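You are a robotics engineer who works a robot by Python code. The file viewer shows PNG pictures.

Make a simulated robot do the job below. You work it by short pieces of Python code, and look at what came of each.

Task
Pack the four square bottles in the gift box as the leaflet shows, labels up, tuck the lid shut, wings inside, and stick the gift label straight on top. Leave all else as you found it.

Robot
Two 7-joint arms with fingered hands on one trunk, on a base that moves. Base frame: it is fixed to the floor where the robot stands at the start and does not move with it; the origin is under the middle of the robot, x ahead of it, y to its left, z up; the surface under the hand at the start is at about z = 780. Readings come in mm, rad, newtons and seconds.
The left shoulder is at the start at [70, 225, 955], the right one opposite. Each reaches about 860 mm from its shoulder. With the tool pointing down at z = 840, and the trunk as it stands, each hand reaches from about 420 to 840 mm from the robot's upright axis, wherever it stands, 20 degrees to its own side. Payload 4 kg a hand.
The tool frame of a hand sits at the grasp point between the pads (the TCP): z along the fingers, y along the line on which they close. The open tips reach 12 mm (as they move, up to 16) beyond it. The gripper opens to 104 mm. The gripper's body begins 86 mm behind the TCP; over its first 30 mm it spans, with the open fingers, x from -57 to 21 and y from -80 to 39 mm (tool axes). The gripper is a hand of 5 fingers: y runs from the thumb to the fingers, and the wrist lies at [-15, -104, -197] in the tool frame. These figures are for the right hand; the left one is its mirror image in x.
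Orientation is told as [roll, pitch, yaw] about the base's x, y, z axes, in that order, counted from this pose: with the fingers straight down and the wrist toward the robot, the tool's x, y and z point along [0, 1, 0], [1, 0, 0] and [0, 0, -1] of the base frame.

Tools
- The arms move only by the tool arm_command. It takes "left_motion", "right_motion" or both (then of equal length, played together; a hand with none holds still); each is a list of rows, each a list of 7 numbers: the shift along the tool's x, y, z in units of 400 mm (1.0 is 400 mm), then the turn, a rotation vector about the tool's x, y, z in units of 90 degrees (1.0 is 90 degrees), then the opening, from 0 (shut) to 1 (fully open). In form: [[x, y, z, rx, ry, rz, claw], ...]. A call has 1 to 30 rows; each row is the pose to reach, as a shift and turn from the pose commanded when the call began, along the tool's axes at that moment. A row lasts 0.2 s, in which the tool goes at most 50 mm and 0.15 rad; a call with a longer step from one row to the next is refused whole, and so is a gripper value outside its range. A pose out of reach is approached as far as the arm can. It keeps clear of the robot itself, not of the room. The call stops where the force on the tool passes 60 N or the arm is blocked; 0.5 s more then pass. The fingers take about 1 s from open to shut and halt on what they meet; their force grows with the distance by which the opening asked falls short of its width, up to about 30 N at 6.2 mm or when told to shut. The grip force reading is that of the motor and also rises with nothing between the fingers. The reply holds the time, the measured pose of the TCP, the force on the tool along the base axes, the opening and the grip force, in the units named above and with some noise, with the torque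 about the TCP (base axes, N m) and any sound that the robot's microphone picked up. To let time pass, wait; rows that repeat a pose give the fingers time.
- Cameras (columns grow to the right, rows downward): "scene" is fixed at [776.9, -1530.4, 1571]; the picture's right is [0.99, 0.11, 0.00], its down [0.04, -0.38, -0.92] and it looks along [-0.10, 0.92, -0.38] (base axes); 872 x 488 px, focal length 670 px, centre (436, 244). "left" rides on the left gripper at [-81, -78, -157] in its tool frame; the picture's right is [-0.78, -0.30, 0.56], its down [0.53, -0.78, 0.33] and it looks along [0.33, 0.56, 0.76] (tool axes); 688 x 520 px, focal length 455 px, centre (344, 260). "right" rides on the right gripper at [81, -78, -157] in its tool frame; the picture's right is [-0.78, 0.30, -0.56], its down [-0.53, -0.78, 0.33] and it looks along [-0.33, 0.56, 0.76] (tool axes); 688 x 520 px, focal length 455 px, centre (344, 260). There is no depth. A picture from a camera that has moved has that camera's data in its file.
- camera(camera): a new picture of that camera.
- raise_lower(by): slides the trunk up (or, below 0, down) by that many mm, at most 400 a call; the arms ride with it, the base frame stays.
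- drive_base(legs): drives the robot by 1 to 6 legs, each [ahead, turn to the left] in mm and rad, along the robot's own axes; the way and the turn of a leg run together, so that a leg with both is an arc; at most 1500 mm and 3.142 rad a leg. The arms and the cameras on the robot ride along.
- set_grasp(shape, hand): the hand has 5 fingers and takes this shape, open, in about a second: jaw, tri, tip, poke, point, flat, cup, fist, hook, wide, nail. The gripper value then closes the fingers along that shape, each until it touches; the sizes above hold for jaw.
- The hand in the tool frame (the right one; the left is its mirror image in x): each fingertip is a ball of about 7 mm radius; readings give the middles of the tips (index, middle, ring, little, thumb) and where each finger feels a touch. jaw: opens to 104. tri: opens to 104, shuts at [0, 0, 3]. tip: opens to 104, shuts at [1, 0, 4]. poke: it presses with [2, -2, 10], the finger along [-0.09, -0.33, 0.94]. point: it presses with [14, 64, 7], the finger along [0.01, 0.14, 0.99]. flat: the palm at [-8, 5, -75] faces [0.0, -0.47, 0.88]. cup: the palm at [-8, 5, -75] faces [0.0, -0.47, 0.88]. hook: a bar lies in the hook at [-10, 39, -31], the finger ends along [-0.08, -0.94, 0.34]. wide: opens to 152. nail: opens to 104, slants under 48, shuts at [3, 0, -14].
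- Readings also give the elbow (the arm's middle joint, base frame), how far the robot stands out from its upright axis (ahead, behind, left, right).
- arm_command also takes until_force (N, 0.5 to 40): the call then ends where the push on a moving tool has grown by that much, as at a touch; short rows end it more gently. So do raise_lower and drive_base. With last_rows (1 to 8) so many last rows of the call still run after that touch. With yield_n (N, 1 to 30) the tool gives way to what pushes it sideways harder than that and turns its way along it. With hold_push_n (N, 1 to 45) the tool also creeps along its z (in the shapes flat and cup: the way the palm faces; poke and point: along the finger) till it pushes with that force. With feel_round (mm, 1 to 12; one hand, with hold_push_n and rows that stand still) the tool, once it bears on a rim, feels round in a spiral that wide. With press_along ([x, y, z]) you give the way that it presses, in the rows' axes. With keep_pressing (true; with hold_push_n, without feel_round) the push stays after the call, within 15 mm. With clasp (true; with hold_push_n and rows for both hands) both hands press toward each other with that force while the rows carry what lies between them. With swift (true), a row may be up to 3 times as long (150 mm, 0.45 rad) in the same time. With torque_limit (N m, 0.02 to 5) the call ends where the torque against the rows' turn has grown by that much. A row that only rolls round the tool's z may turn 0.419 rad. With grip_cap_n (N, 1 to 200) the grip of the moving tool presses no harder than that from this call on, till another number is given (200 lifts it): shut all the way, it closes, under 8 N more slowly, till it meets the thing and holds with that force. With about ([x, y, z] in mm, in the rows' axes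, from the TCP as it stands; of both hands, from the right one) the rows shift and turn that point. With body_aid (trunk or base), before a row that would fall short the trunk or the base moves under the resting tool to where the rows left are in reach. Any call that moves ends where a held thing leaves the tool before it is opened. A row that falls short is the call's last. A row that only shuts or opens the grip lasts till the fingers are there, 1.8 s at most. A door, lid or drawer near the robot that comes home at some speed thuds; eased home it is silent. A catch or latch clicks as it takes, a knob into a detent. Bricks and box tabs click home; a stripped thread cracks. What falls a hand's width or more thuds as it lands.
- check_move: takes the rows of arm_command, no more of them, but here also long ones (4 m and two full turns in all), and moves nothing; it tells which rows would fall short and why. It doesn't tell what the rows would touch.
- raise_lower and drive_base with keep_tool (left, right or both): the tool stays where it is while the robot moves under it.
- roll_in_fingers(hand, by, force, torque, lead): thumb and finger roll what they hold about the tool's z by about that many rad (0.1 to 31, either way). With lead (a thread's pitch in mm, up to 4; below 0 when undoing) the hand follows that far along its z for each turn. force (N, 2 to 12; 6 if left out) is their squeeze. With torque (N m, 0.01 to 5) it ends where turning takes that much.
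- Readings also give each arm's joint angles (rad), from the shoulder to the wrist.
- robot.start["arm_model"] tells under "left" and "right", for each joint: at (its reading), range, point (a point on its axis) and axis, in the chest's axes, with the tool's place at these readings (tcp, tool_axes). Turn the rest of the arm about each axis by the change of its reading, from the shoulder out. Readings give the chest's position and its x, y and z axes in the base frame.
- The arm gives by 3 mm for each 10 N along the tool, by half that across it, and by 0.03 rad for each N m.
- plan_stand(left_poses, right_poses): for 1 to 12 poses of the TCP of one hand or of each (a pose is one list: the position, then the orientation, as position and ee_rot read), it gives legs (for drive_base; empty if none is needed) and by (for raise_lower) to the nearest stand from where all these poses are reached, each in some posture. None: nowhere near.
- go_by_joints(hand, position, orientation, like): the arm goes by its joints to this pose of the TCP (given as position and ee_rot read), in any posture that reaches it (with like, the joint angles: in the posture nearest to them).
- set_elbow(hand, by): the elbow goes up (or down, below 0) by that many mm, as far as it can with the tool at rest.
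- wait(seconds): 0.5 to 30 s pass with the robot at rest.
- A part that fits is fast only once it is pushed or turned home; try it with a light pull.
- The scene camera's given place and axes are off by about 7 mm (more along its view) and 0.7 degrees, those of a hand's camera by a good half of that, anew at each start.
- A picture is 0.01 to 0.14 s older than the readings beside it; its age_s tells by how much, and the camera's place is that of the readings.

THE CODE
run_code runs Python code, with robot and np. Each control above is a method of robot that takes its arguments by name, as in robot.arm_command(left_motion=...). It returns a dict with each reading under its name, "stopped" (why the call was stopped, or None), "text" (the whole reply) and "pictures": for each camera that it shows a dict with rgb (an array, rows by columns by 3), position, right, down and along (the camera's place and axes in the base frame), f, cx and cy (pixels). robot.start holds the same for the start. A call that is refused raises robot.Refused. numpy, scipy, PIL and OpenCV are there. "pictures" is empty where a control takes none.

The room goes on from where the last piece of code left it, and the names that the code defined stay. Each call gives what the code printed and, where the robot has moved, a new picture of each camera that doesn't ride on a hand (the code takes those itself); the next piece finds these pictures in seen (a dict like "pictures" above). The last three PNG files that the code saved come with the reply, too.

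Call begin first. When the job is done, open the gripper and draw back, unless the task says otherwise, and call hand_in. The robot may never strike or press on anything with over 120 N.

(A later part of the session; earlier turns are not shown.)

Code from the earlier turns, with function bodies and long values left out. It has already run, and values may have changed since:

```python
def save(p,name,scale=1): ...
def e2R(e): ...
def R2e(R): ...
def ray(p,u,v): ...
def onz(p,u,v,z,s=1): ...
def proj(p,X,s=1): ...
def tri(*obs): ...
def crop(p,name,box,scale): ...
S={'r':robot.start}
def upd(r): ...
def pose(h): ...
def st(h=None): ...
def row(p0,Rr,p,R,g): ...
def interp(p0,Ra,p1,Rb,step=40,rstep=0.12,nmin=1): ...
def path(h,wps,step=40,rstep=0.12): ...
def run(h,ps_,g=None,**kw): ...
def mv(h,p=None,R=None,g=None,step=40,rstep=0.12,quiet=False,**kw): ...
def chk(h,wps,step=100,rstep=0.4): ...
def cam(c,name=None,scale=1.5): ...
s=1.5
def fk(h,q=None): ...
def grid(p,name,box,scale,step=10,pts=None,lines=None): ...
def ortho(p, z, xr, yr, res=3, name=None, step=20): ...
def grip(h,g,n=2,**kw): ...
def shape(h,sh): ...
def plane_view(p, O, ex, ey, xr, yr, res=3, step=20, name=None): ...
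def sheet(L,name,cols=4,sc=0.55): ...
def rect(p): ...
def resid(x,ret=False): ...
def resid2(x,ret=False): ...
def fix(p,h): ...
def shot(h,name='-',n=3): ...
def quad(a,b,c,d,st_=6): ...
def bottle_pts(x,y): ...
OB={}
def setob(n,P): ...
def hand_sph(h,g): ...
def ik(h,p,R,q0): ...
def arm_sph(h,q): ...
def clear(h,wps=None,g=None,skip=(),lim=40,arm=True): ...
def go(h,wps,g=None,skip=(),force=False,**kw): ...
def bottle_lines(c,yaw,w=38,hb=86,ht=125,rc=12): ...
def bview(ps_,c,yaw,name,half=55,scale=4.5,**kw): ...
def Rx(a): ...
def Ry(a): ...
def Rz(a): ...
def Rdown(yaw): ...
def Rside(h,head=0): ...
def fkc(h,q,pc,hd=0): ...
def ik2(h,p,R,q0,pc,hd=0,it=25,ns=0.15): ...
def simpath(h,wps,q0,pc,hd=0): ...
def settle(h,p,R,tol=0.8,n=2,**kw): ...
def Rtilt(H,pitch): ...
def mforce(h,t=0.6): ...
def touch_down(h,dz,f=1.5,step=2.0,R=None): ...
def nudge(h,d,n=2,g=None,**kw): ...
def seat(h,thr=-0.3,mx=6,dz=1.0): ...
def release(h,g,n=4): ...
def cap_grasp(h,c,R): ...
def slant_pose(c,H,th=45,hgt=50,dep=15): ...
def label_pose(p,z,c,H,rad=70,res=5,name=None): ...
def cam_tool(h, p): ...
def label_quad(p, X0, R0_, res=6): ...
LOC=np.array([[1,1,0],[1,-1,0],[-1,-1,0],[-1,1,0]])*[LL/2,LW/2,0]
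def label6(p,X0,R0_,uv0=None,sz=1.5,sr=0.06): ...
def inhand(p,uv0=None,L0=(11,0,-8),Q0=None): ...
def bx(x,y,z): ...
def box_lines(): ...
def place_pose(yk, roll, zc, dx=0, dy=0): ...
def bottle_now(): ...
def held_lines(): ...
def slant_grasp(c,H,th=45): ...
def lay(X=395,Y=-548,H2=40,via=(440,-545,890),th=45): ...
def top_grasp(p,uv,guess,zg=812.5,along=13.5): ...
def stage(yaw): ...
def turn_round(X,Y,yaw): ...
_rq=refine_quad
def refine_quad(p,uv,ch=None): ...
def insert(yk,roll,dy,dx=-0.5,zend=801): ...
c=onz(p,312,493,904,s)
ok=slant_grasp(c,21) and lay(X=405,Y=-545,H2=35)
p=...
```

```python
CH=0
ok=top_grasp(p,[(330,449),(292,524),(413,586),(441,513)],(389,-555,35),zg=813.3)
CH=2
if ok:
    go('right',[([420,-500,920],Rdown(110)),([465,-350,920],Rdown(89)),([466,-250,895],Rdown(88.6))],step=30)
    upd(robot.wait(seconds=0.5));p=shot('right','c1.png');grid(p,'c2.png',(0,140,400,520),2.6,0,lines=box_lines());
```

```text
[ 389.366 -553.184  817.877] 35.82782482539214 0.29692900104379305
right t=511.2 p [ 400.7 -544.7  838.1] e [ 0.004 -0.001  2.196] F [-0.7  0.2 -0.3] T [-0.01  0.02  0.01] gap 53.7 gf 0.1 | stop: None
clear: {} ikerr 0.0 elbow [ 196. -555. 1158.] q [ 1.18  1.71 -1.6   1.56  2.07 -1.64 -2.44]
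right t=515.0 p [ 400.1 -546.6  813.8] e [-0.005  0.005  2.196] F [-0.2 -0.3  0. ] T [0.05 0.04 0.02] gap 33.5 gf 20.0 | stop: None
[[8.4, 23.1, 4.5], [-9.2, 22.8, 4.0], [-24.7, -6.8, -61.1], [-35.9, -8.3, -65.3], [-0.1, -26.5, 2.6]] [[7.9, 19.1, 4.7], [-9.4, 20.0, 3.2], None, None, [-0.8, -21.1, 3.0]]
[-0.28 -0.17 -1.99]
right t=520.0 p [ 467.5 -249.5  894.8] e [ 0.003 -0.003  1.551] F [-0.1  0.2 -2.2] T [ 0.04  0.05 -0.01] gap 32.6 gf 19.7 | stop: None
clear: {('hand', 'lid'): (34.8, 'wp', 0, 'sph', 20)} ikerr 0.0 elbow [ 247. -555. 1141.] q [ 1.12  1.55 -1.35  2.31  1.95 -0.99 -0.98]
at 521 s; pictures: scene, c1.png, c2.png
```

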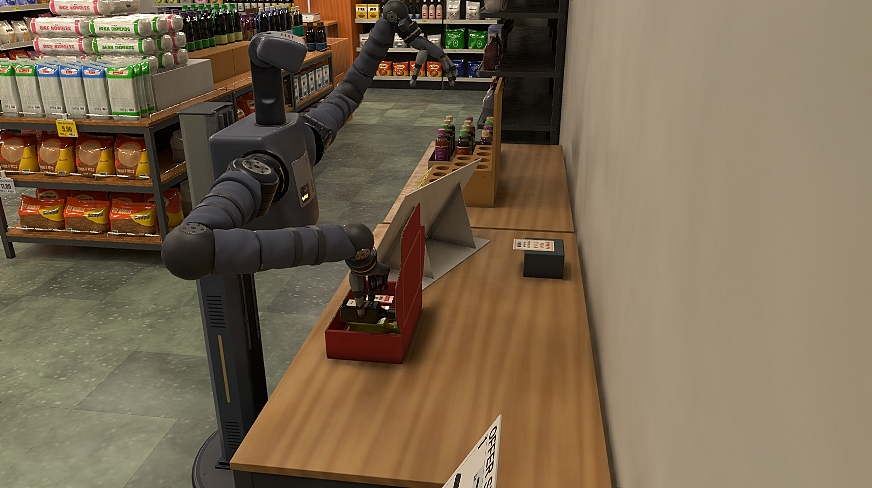

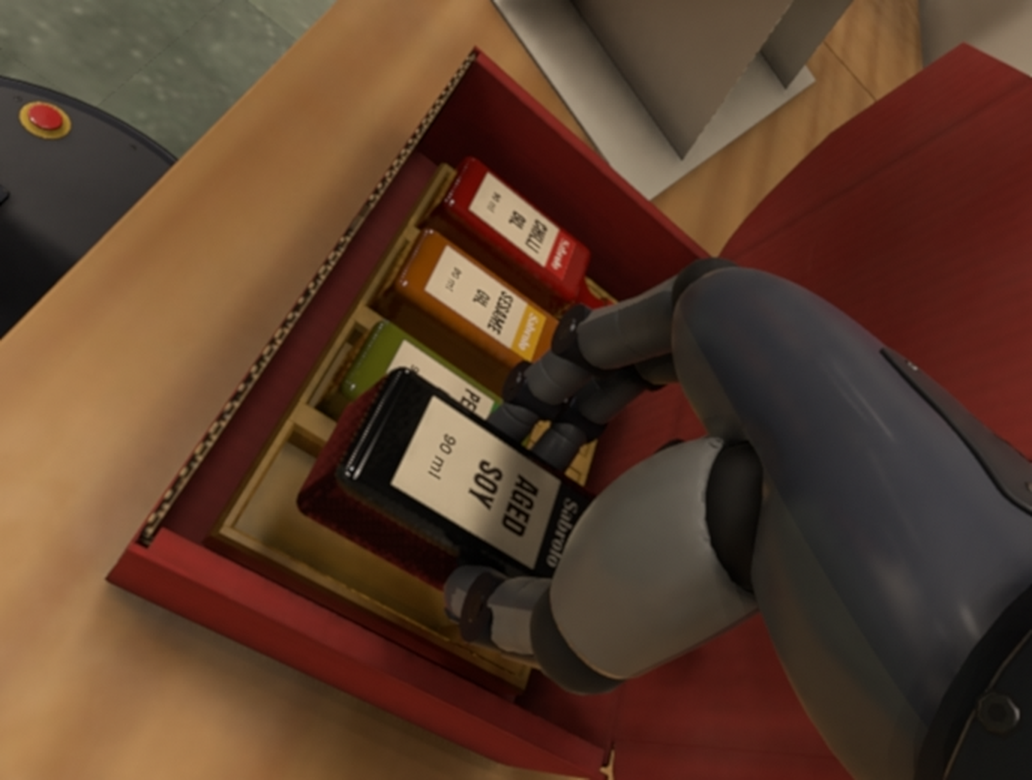

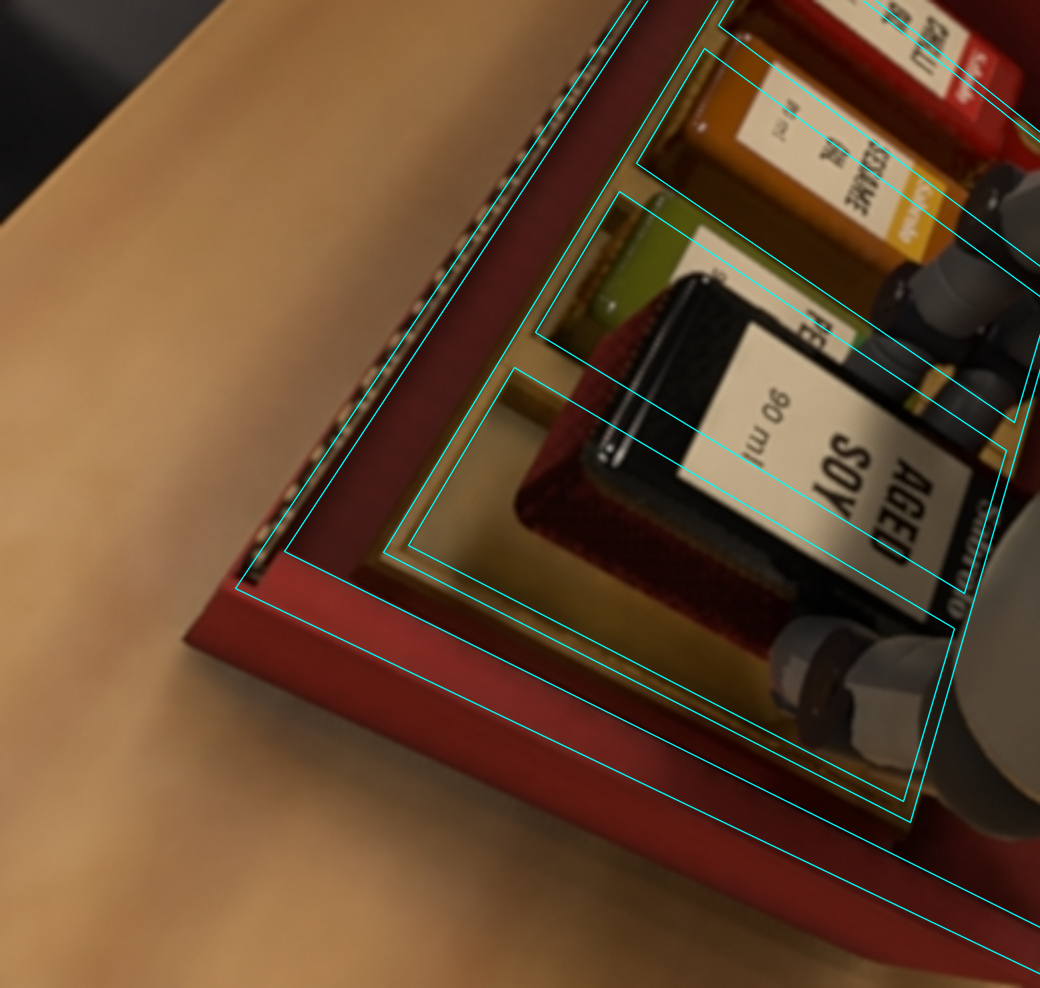

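```python
Lt,Qt=inhand(p,[(433,397),(390,483),(534,570),(561,483)],L0=(12.5,0,-4))
v=insert(-82.5,0,0.5,dx=0.3)
print(S['r']['right_fingertips'],S['r'].get('right_touch'))
p=shot('right','c1.png')
```

```text
in hand: label centre [13.525 -1.464 -3.897] rot(deg; roll,pitch,yaw) [-0.24   0.374 -0.687] err 0.07
right t=523.0 p [ 466.2 -242.7  845.3] e [-0.004 -0.003  1.552] F [-0.1  0.3 -1.2] T [ 0.03 -0.02  0.  ] gap 32.6 gf 19.8 | stop: None
clear: {('hand', 'lid'): (37.8, 'wp', 0, 'sph', 20), ('hand', 'walls'): (15.3, 'wp', 0, 'sph', 16)} ikerr 0.0 elbow [ 259. -553. 1129.] q [ 1.02  1.5  -1.42  2.29  1.83 -0.87 -1.  ]
bottle mid in box [ -0.6 -84.1 830.6] rot [-0.1  0.1 -0.4]
bottle mid in box [ -0.1 -81.4 825.7] rot [-0.1 -0.3  0.1]
right t=525.9 p [ 465.3 -241.5  832.3] e [-0.015 -0.002  1.558] F [ 0.7  0.6 -1.6] T [-0.03 -0.02  0.  ] gap 32.1 gf 20.5 | stop: stopped in row 5 (right hand): the force on the tool changed by as much as was asked; the commanded pose now lies on the row's line, as far along as the tool got
bottle mid in box [ -1.3 -82.8 817.7] rot [-0.1 -0.5 -0. ]
[ 0.15 -0.56 -1.42]
[[9.8, 22.4, 4.2], [-7.8, 23.5, 3.9], [-24.6, -4.0, -64.7], [-36.5, -4.0, -71.1], [1.0, -26.1, 3.2]] [[9.0, 19.0, 4.1], [-8.3, 17.9, 4.6], None, None, [1.0, -20.8, 3.4]]
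at 526 s; pictures: scene, c1.png
```

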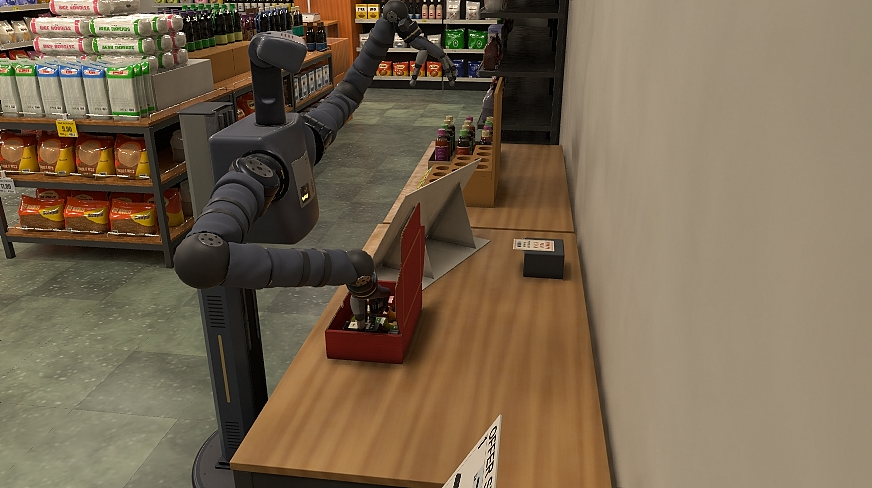

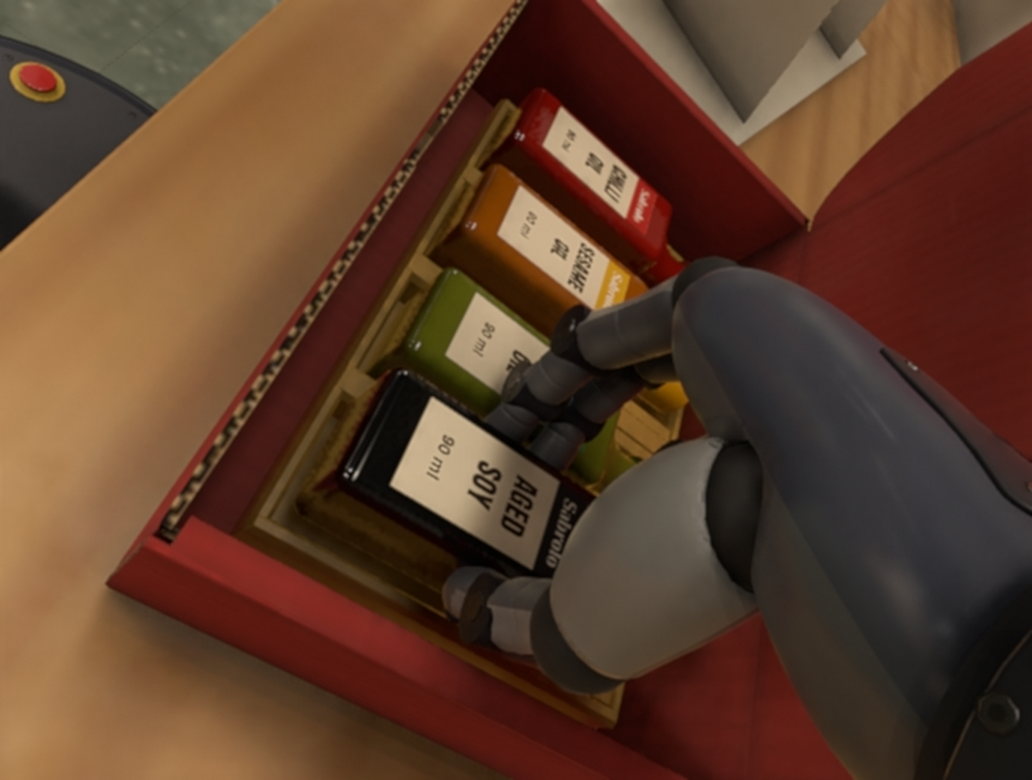

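```python
nudge('right',[2.0,0,0.5]);bottle_now()
touch_down('right',14,step=1.5);bottle_now();print(mforce('right'));print(S['r']['right_fingertips'],S['r'].get('right_touch'))
p=shot('right');grid(p,'c1.png',(100,170,450,520),3,0);
```

```text
bottle mid in box [  0.7 -80.2 819.1] rot [-0.1 -0.3  0. ]
right t=528.2 p [ 466.9 -240.1  832.5] e [-0.012 -0.003  1.559] F [-0.7 -0.5 -1.5] T [-0.03  0.02  0.02] gap 32.1 gf 20.0 | stop: stopped in row 3 (right hand): the force on the tool changed by as much as was asked; the commanded pose now lies on the row's line, as far along as the tool got
bottle mid in box [  0.2 -81.4 817.9] rot [-0.1 -0.3  0. ]
[-0.21 -0.48 -1.49]
[[9.8, 22.4, 4.2], [-7.8, 23.5, 3.9], [-24.6, -4.0, -64.7], [-36.5, -4.0, -71.1], [1.0, -26.1, 3.2]] [[8.5, 19.3, 4.2], [-8.2, 17.4, 3.2], None, None, [0.7, -22.2, 3.7]]
at 529 s; pictures: scene, c1.png
```

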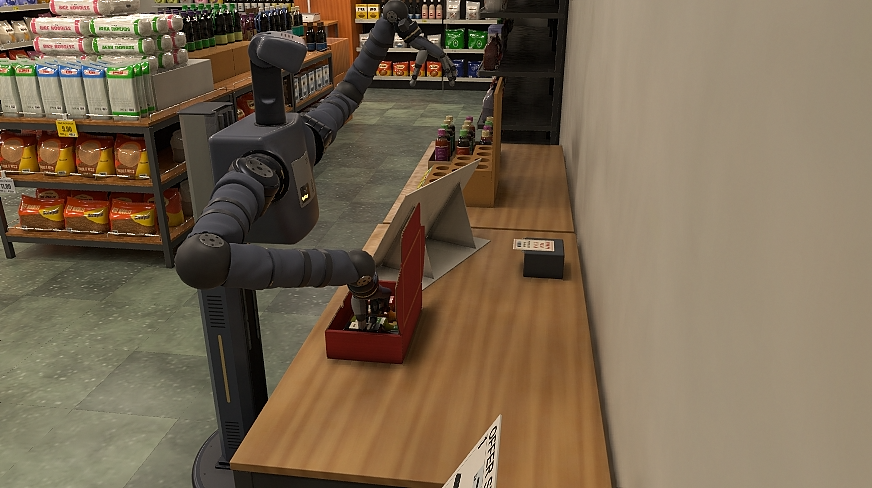

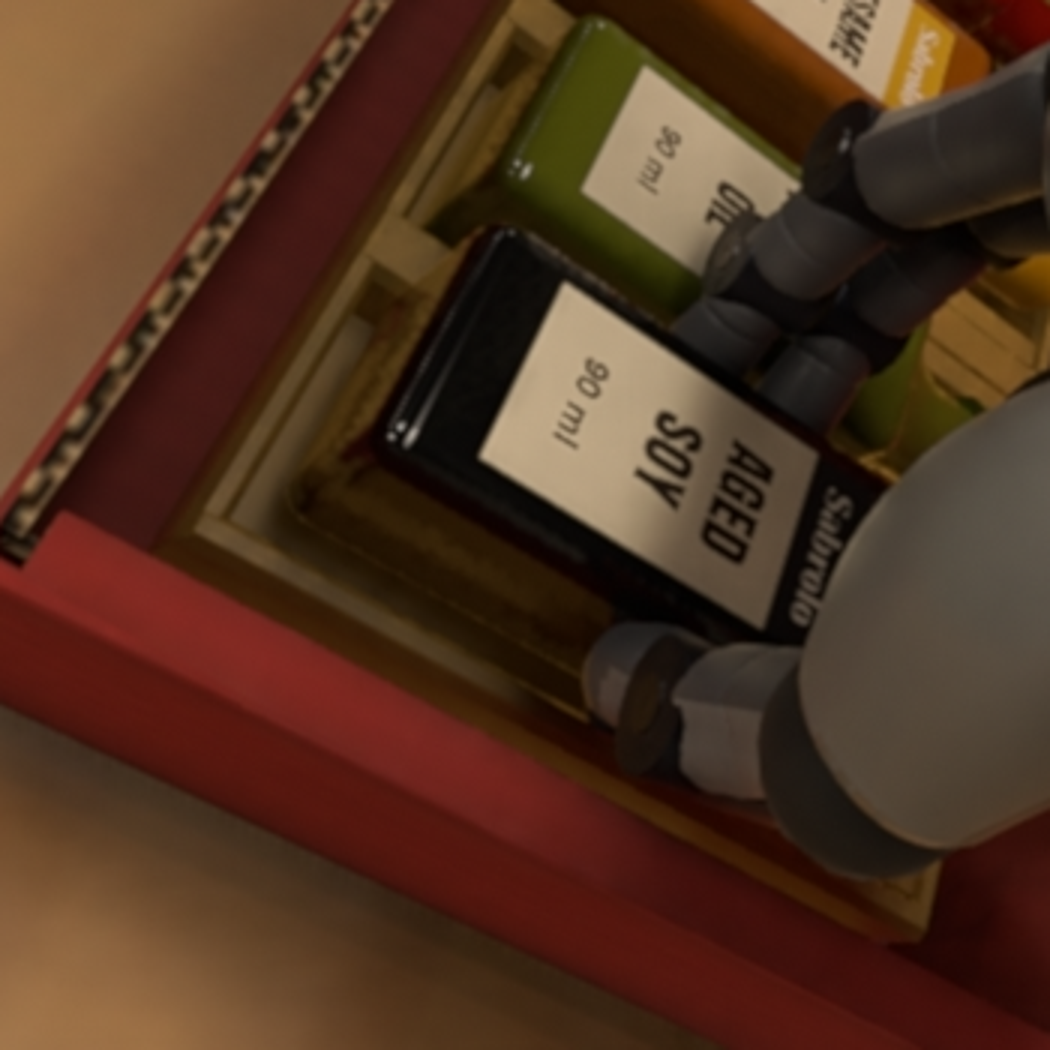

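```python
for i in range(2):
    nudge('right',[0,0,-1.2],1);f=mforce('right',1.0);r=S['r'];bottle_now();print(f-[0,0,-1.9],r['right_wrist_torque'],r['right_fingertips'],r.get('right_touch'))
p=shot('right');grid(p,'c1.png',(100,170,450,520),3,0,lines=box_lines()+held_lines());
```

```text
bottle mid in box [  0.3 -81.  817.6] rot [-0.  -0.4  0. ]
[-0.48 -2.64  1.79] [-0.04, 0.0, -0.05] [[9.8, 22.4, 4.2], [-7.8, 23.5, 3.9], [-24.6, -4.0, -64.7], [-36.5, -4.0, -71.1], [-0.7, -27.0, 3.7]] [[8.3, 17.6, 4.3], [-8.1, 17.8, 3.4], None, None, [-0.2, -21.6, 3.1]]
bottle mid in box [  1.7 -81.6 816.3] rot [-0.  -0.4  0. ]
[-0.35 -2.04  2.24] [-0.03, -0.04, -0.03] [[9.8, 22.4, 4.2], [-7.8, 23.5, 3.9], [-24.6, -4.0, -64.7], [-36.5, -4.0, -71.1], [-0.7, -27.0, 3.7]] [[8.5, 18.0, 3.9], [-7.8, 17.9, 3.8], None, None, [0.0, -22.0, 3.2]]
at 532 s; pictures: scene, c1.png
```

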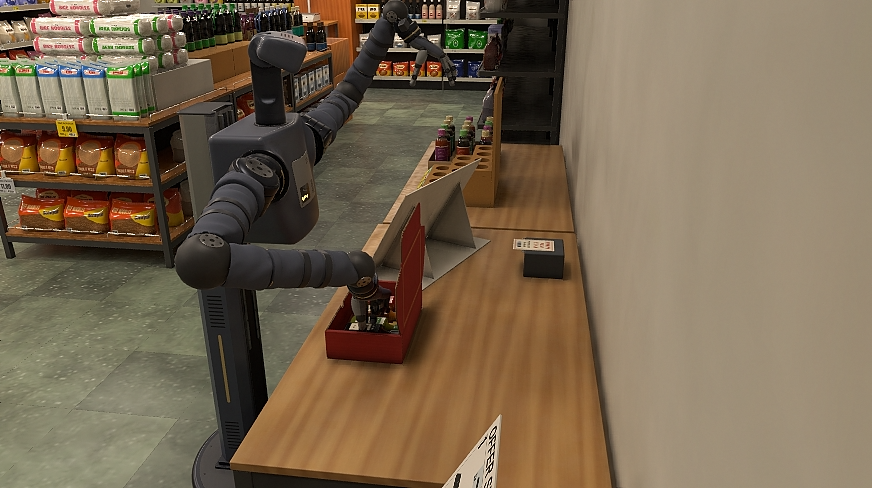

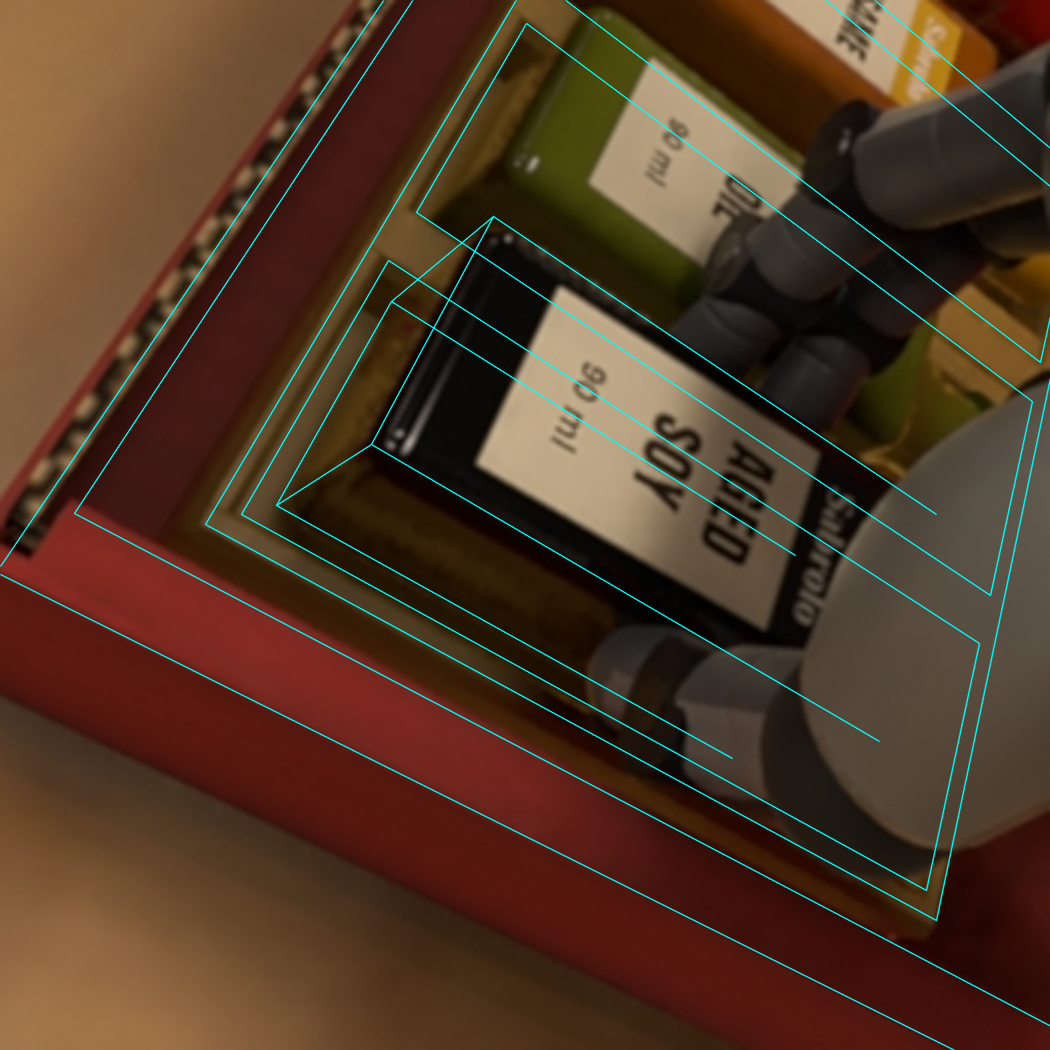

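```python
nudge('right',[-0.5,-2.2,0.3]);bottle_now();print(mforce('right')-[0,0,-1.9])
touch_down('right',12,step=1.5);bottle_now();print(mforce('right')-[0,0,-1.9]);print(S['r']['right_fingertips'],S['r'].get('right_touch'))
p=shot('right');grid(p,'c1.png',(100,170,450,520),3,0);
```

```text
bottle mid in box [  0.4 -83.2 815.3] rot [ 0.1 -0.3 -0. ]
[-0.09 -0.59  0.09]
right t=534.2 p [ 467.8 -242.7  828.8] e [-0.012 -0.005  1.558] F [-0.3 -0.5 -1.4] T [ 0.02  0.01 -0.04] gap 32.1 gf 20.3 | stop: stopped in row 3 (right hand): the force on the tool changed by as much as was asked; the commanded pose now lies on the row's line, as far along as the tool got
bottle mid in box [  1.2 -83.9 814.2] rot [ 0.1 -0.3 -0. ]
[-0.16  0.27  0.01]
[[9.8, 22.4, 4.2], [-7.8, 23.5, 3.9], [-24.6, -4.0, -64.7], [-36.5, -4.0, -71.1], [-0.7, -27.0, 3.7]] [[8.6, 18.0, 3.8], [-7.4, 19.1, 3.4], None, None, [-0.3, -20.6, 2.7]]
at 535 s; pictures: scene, c1.png
```

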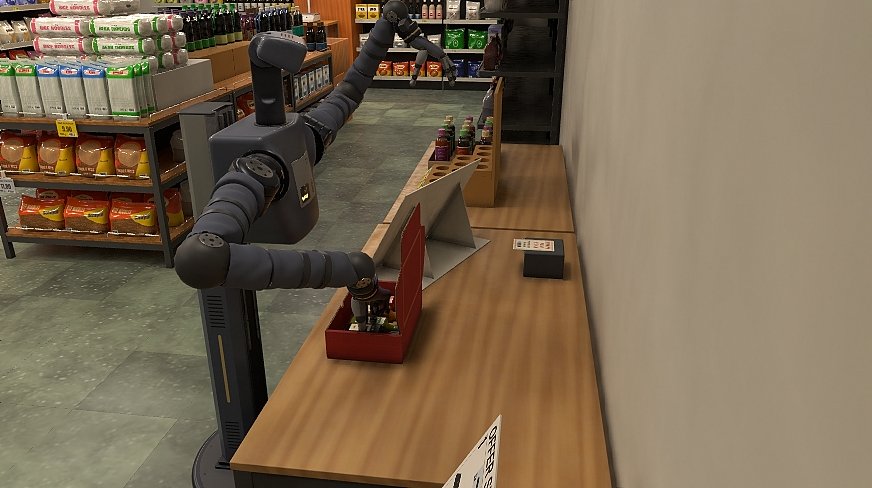

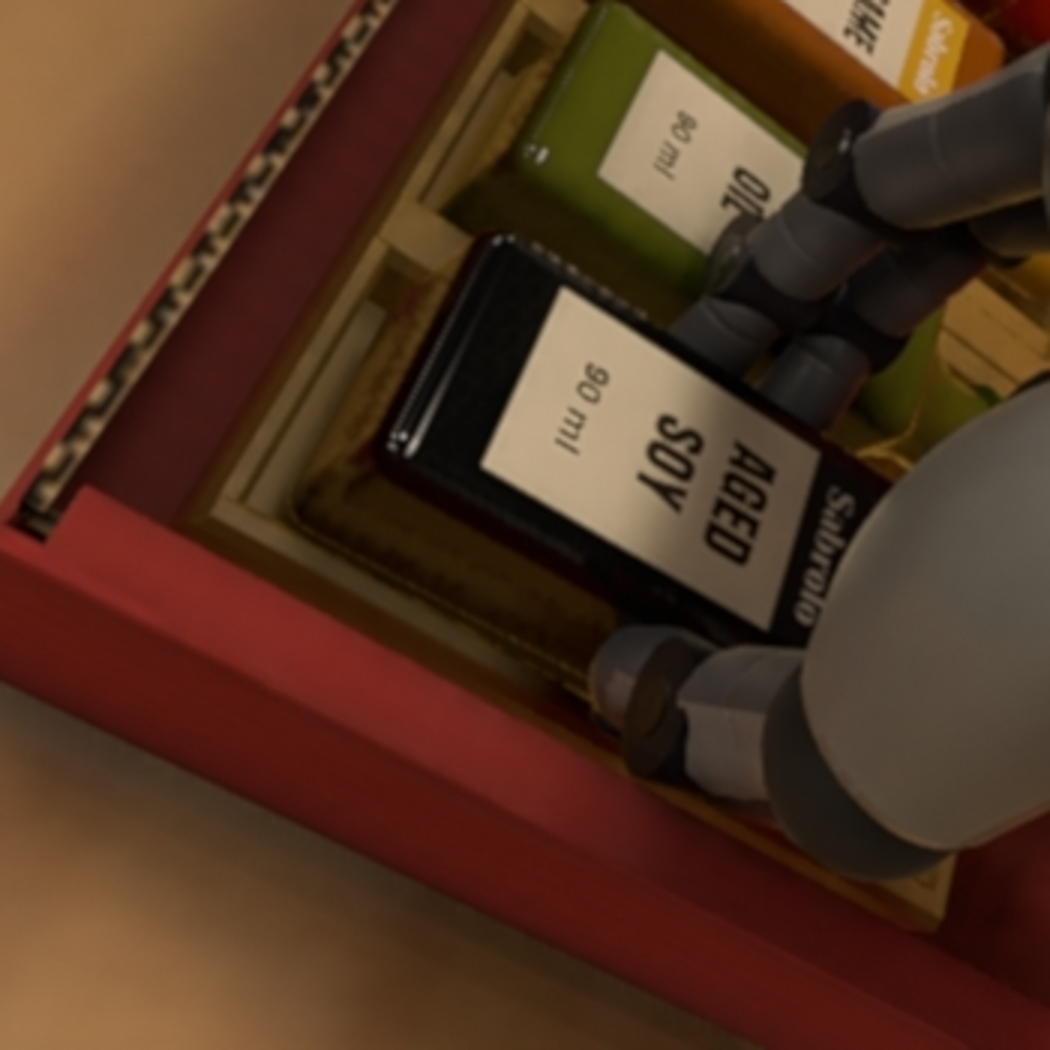

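```python
nudge('right',[-1.0,0,-1.0],1)
for i in range(6):
    f=mforce('right',1.0)-[0,0,-1.9];r=S['r'];v=bottle_now();print(f,r['right_wrist_torque'],r.get('right_touch'))
    if f[2]>3 or v[2]<807.5: break
    nudge('right',[0,np.clip(f[1]*0.4,-0.8,0.8),-1.3],1)
p=shot('right');grid(p,'c1.png',(100,170,450,520),3,0);
```

```text
bottle mid in box [ -0.4 -82.9 813.5] rot [-0.  -0.3  0.1]
[ 0.51 -0.84  1.79] [0.08, -0.05, 0.01] [[9.1, 18.0, 4.4], [-8.0, 21.0, 3.6], None, None, [-1.1, -21.9, 2.9]]
bottle mid in box [  0.2 -81.7 814.8] rot [ 0.4 -0.5 -0. ]
[ 0.18 -0.95  3.62] [0.17, -0.05, -0.04] [[8.9, 18.5, 4.0], [-8.3, 22.6, 2.5], None, None, [0.4, -22.4, 3.4]]
at 538 s; pictures: scene, c1.png
```

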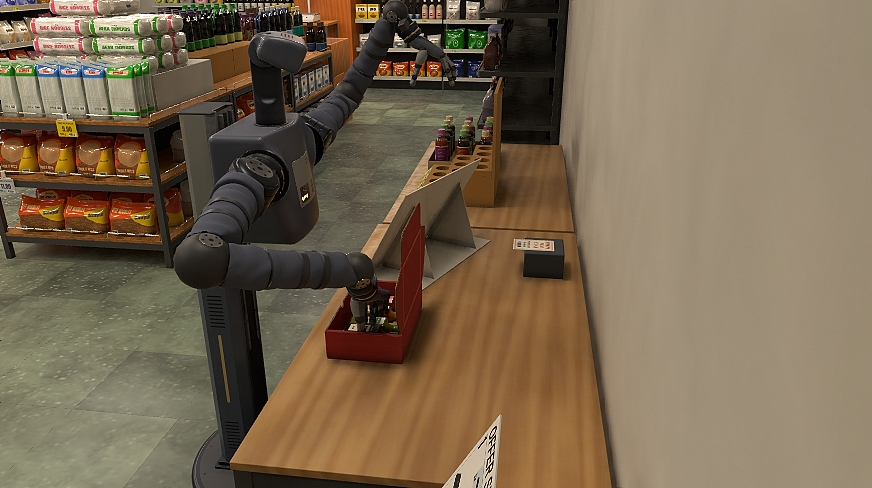

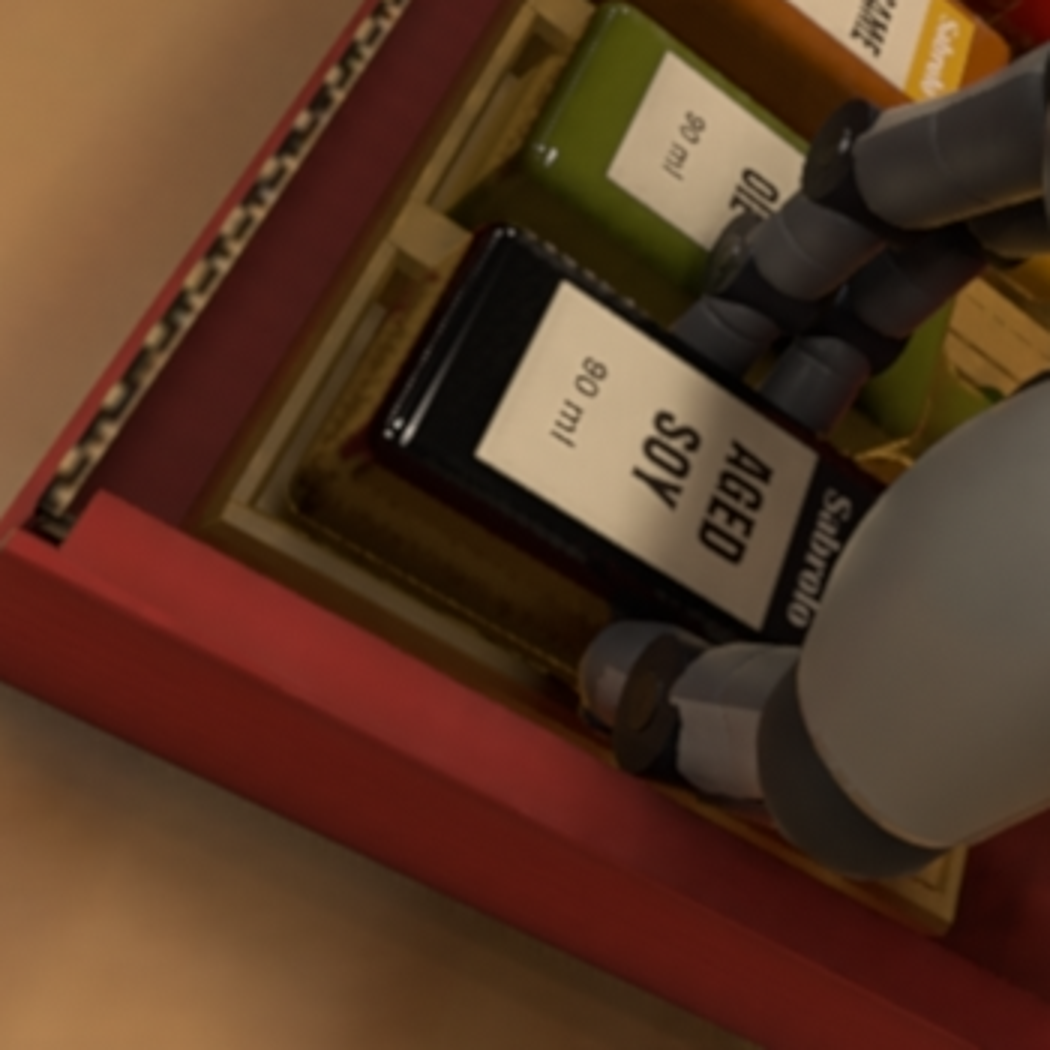

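```python
nudge('right',[0,-0.3,1.8],1);print(mforce('right')-[0,0,-1.9]);bottle_now()
r=grip('right',39/104,n=2);print(r['text'][-300:]);st('right');print(r['right_fingertips'],r.get('right_touch'))
P,R=pose('right')
r=mv('right',P+[0,0,25],None,step=5);print(mforce('right'))
go('right',[([455,-280,940],Rdown(89)),([430,-230,1020],e2R([0.1,0.25,0.5]))])
upd(robot.wait(seconds=0.5));p=shot('right','c1.png');ortho(p,825,(385,590),(-315,-20),3.5,'c2.png',20);
```

```text
[-0.08 -0.13  0.4 ]
bottle mid in box [ -0.4 -83.7 814.9] rot [-0.  -0.4  0. ]
llow a turn about the tool's z of: [0.698, -3.491]
trunk travel left (down, up): [-644.0, 296.0]
robot x, y, heading: [150.8, 2.0, 0.005]
stands out: [456.0, 270.0, 608.0, 620.0]
chest position: [150.6, 0.0, 1148.7]
chest axes: [[1.0, 0.0011, -0.0001], [-0.0011, 1.0, -0.0003], [0.0001, 0.0003, 1.0]]
right t=540.2 p [ 466.5 -242.4  829.5] e [-0.015 -0.005  1.56 ] F [-0.1  1.7  0.8] T [ 0.03 -0.02  0.  ] gap 38.6 gf 0.1 | stop: None
[[8.3, 27.4, 4.5], [-8.8, 26.2, 4.1], [-24.6, -4.0, -64.7], [-36.5, -4.0, -71.1], [-0.1, -27.0, 3.8]] [None, [-9.3, 37.4, 4.6], None, None, [0.1, -44.5, -19.6]]
right t=541.7 p [ 467.2 -243.3  852.8] e [-0.012 -0.003  1.557] F [-0.5  0.2 -0.6] T [ 0.01 -0.05 -0.01] gap 41.1 gf 0.1 | stop: None
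[ 0.15 -0.16 -0.07]
NOT MOVED: right hand would fall short: row 3, 4 (row 3: joint 4 at its end (1 is at the shoulder); short by 12.0 mm and 0.122 rad; the last pose is in reach with the trunk moved by -100.0 mm; with body_aid the robot looks for a place from which the rows are in reach)
at 543 s; pictures: scene, c1.png, c2.png
```

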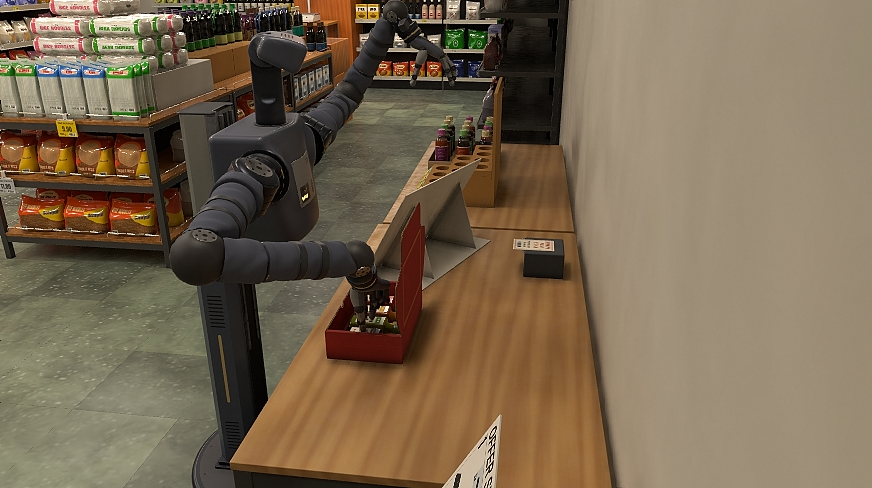

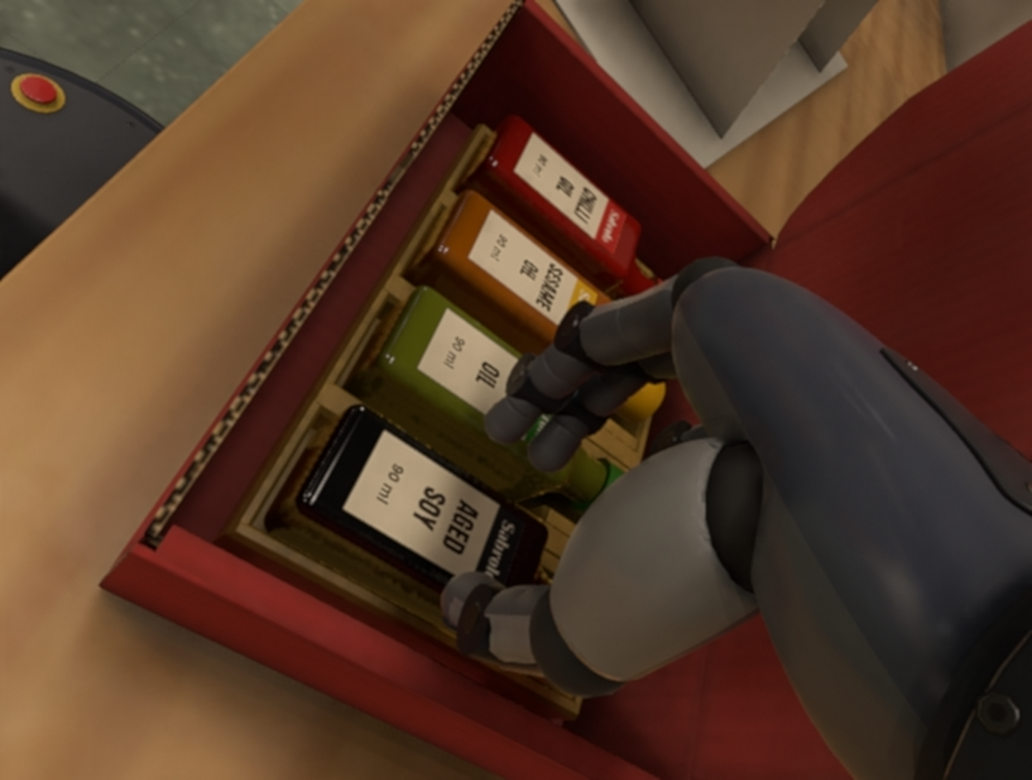

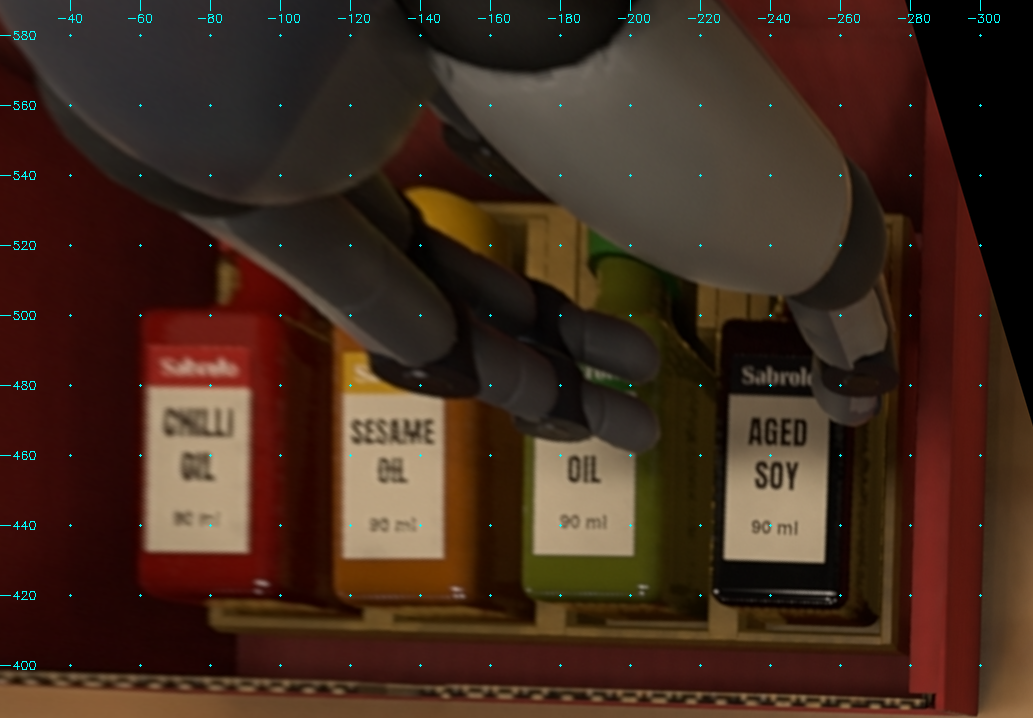

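```python
go('right',[([455,-270,950],Rdown(89))])
r=upd(robot.drive_base(legs=[[-130,0]]));st();print(r['robot x, y, heading'],r['chest position'])
go('right',[([420,-230,1060],e2R([0.05,0.25,0.4]))],g=1.0)
upd(robot.wait(seconds=0.5));v1=shot('right','c1.png')
go('right',[([350,-330,1060],e2R([0.2,-0.35,0.35]))])
upd(robot.wait(seconds=0.5));v2=shot('right','c2.png')
go('right',[([350,-150,1080],e2R([0.0,-0.3,0.3]))])
upd(robot.wait(seconds=0.5));v3=shot('right','c3.png')
```

```text
right t=543.9 p [ 456.3 -267.6  952.3] e [-0.001 -0.002  1.558] F [-0.7  0.  -0.5] T [ 0.01 -0.02 -0.01] gap 40.3 gf 0.0 | stop: None
clear: {} ikerr 0.0 elbow [ 217. -556. 1158.] q [ 1.17  1.65 -1.19  2.33  2.11 -1.14 -1.  ]
left t=545.7 p [ 409.4  480.4 1264.2] e [ 0.001 -0.001  0.199] F [-0.1  0.7  0. ] T [0.   0.02 0.  ] gap 103.5 gf 0.0 | stop: None
right t=545.7 p [ 331.2 -268.4  951.2] e [ 0.001 -0.002  1.556] F [ 0.  -0.2 -0.6] T [0.03 0.01 0.03] gap 40.3 gf 0.0 | stop: None
[27.3, -2.1, -0.0] [27.7, -0.1, 1149.7]
right t=548.2 p [ 420.3 -228.4 1061.9] e [0.052 0.256 0.396] F [-0.1  0.   0.9] T [-0.01 -0.03 -0.01] gap 103.0 gf 0.0 | stop: None
clear: {} ikerr 0.0 elbow [ 244. -522. 1151.] q [ 1.49  1.16 -1.01  2.24  1.64 -1.64  0.7 ]
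right t=550.3 p [ 350.7 -331.3 1058.8] e [ 0.2   -0.359  0.347] F [ 0.2 -0.3 -0.6] T [ 0.   -0.02 -0.01] gap 103.0 gf 0.1 | stop: None
clear: {} ikerr 0.0 elbow [ -89. -499. 1165.] q [ 1.53  2.22 -1.34  2.48  2.1  -0.7  -0.2 ]
NOT MOVED: right hand would fall short: row 1, 2 (row 1: joint 4 at its end (1 is at the shoulder); short by 80.0 mm and 0.105 rad; the last pose is in reach with the trunk moved by -150.0 mm; with body_aid the robot looks for a place from which the rows are in reach)
at 551 s; pictures: scene, c1.png, c2.png, c3.png
```

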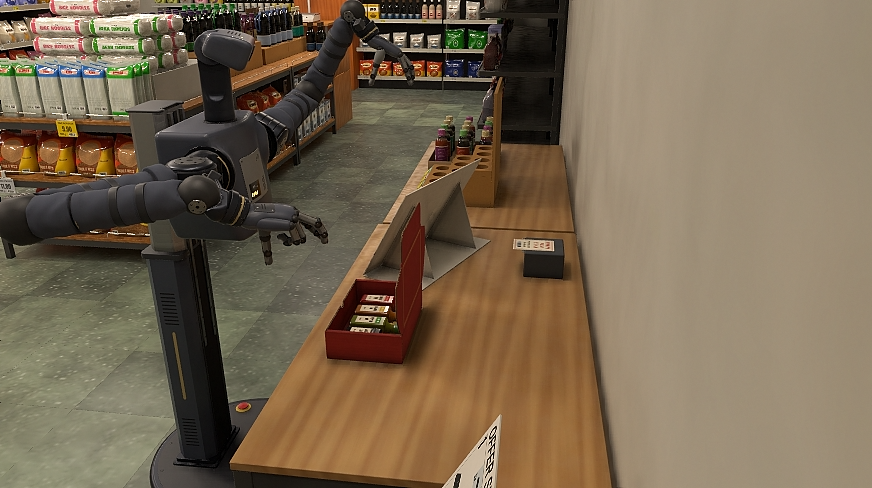

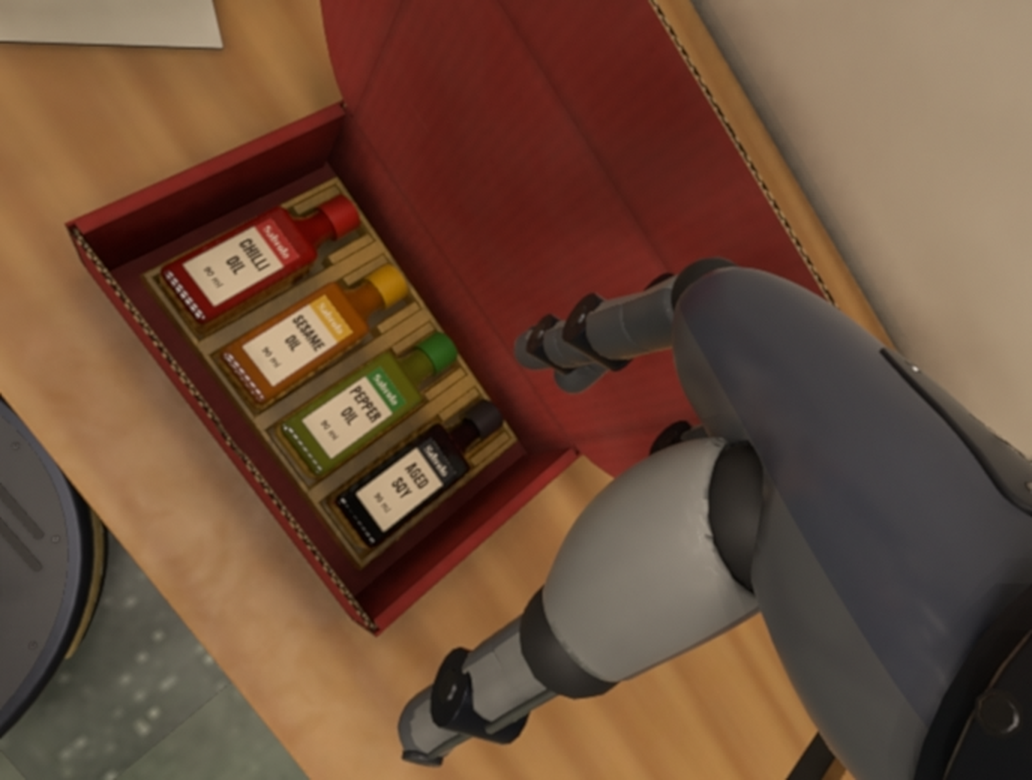

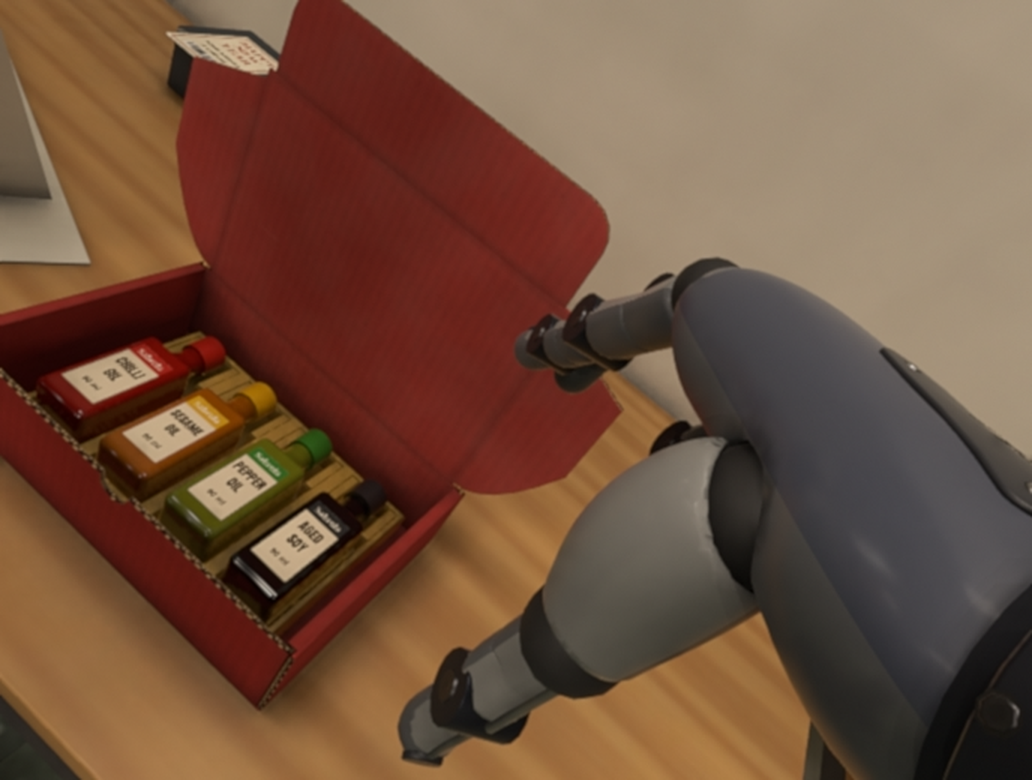

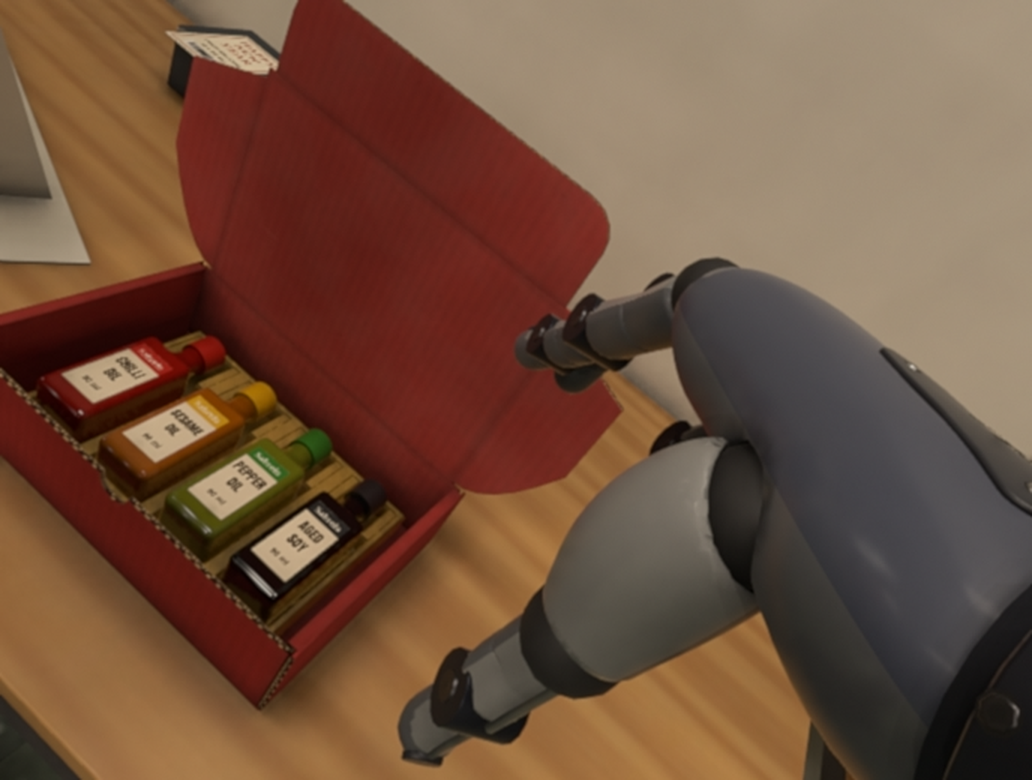

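```python
for n,yk in (('red',84),('amber',28),('green',-26),('black',-82)):
    out=[]
    for p_ in (v1,v2):
        X0=bx(-26,yk,825.5);g=np.array([proj(p_,X0+Rz(-1.4)@l) for l in LOC]);out.append(_rq(p_,_rq(p_,g,2),2))
    C=np.array([tri((v1,*a,1),(v2,*b,1))[0] for a,b in zip(*out)]);print(n,C.mean(0).round(1),C[:,2].round(1))
print('rimBL',tri((v1,340,101,s),(v2,203,262,s)),'rimBR',tri((v1,580,452,s),(v2,465,492,s)),'rimFR',tri((v1,378,636,s),(v2,296,652,s)),'rimFL',onz(v1,66,224,846,s))
print(bx(81,134.5,846),bx(81,-134.5,846),bx(-89,-134.5,846),bx(-89,134.5,846))
ey_=Rz(-1.4)[:,1];ex_=Rz(-1.4)[:,0]
plane_view(v2,bx(78,0,846),-ey_,[0,0,-1],(-200,200),(-250,30),2.6,20,'c1.png');
```

```text
red [455.4 -78.2 828. ] [828.4 827.7 827.7 828. ]
amber [ 453.7 -133.4  827.7] [828.  827.5 827.4 827.7]
green [ 454.8 -187.6  827.5] [828.  827.5 827.3 827.4]
black [ 453.3 -242.   827.4] [827.6 827.3 827.1 827.4]
rimBL (array([561.982, -31.592, 853.326]), [1.4, 1.4]) rimBR (array([ 557.617, -296.498,  851.449]), [1.6, 1.6]) rimFR (array([ 388.067, -292.216,  855.536]), [0.5, 0.5]) rimFL [395.437 -23.661 846.   ]
[565.462 -28.219 846.   ] [ 558.89  -297.139  846.   ] [ 388.94  -292.985  846.   ] [395.513 -24.066 846.   ]
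at 551 s; pictures: c1.png
```

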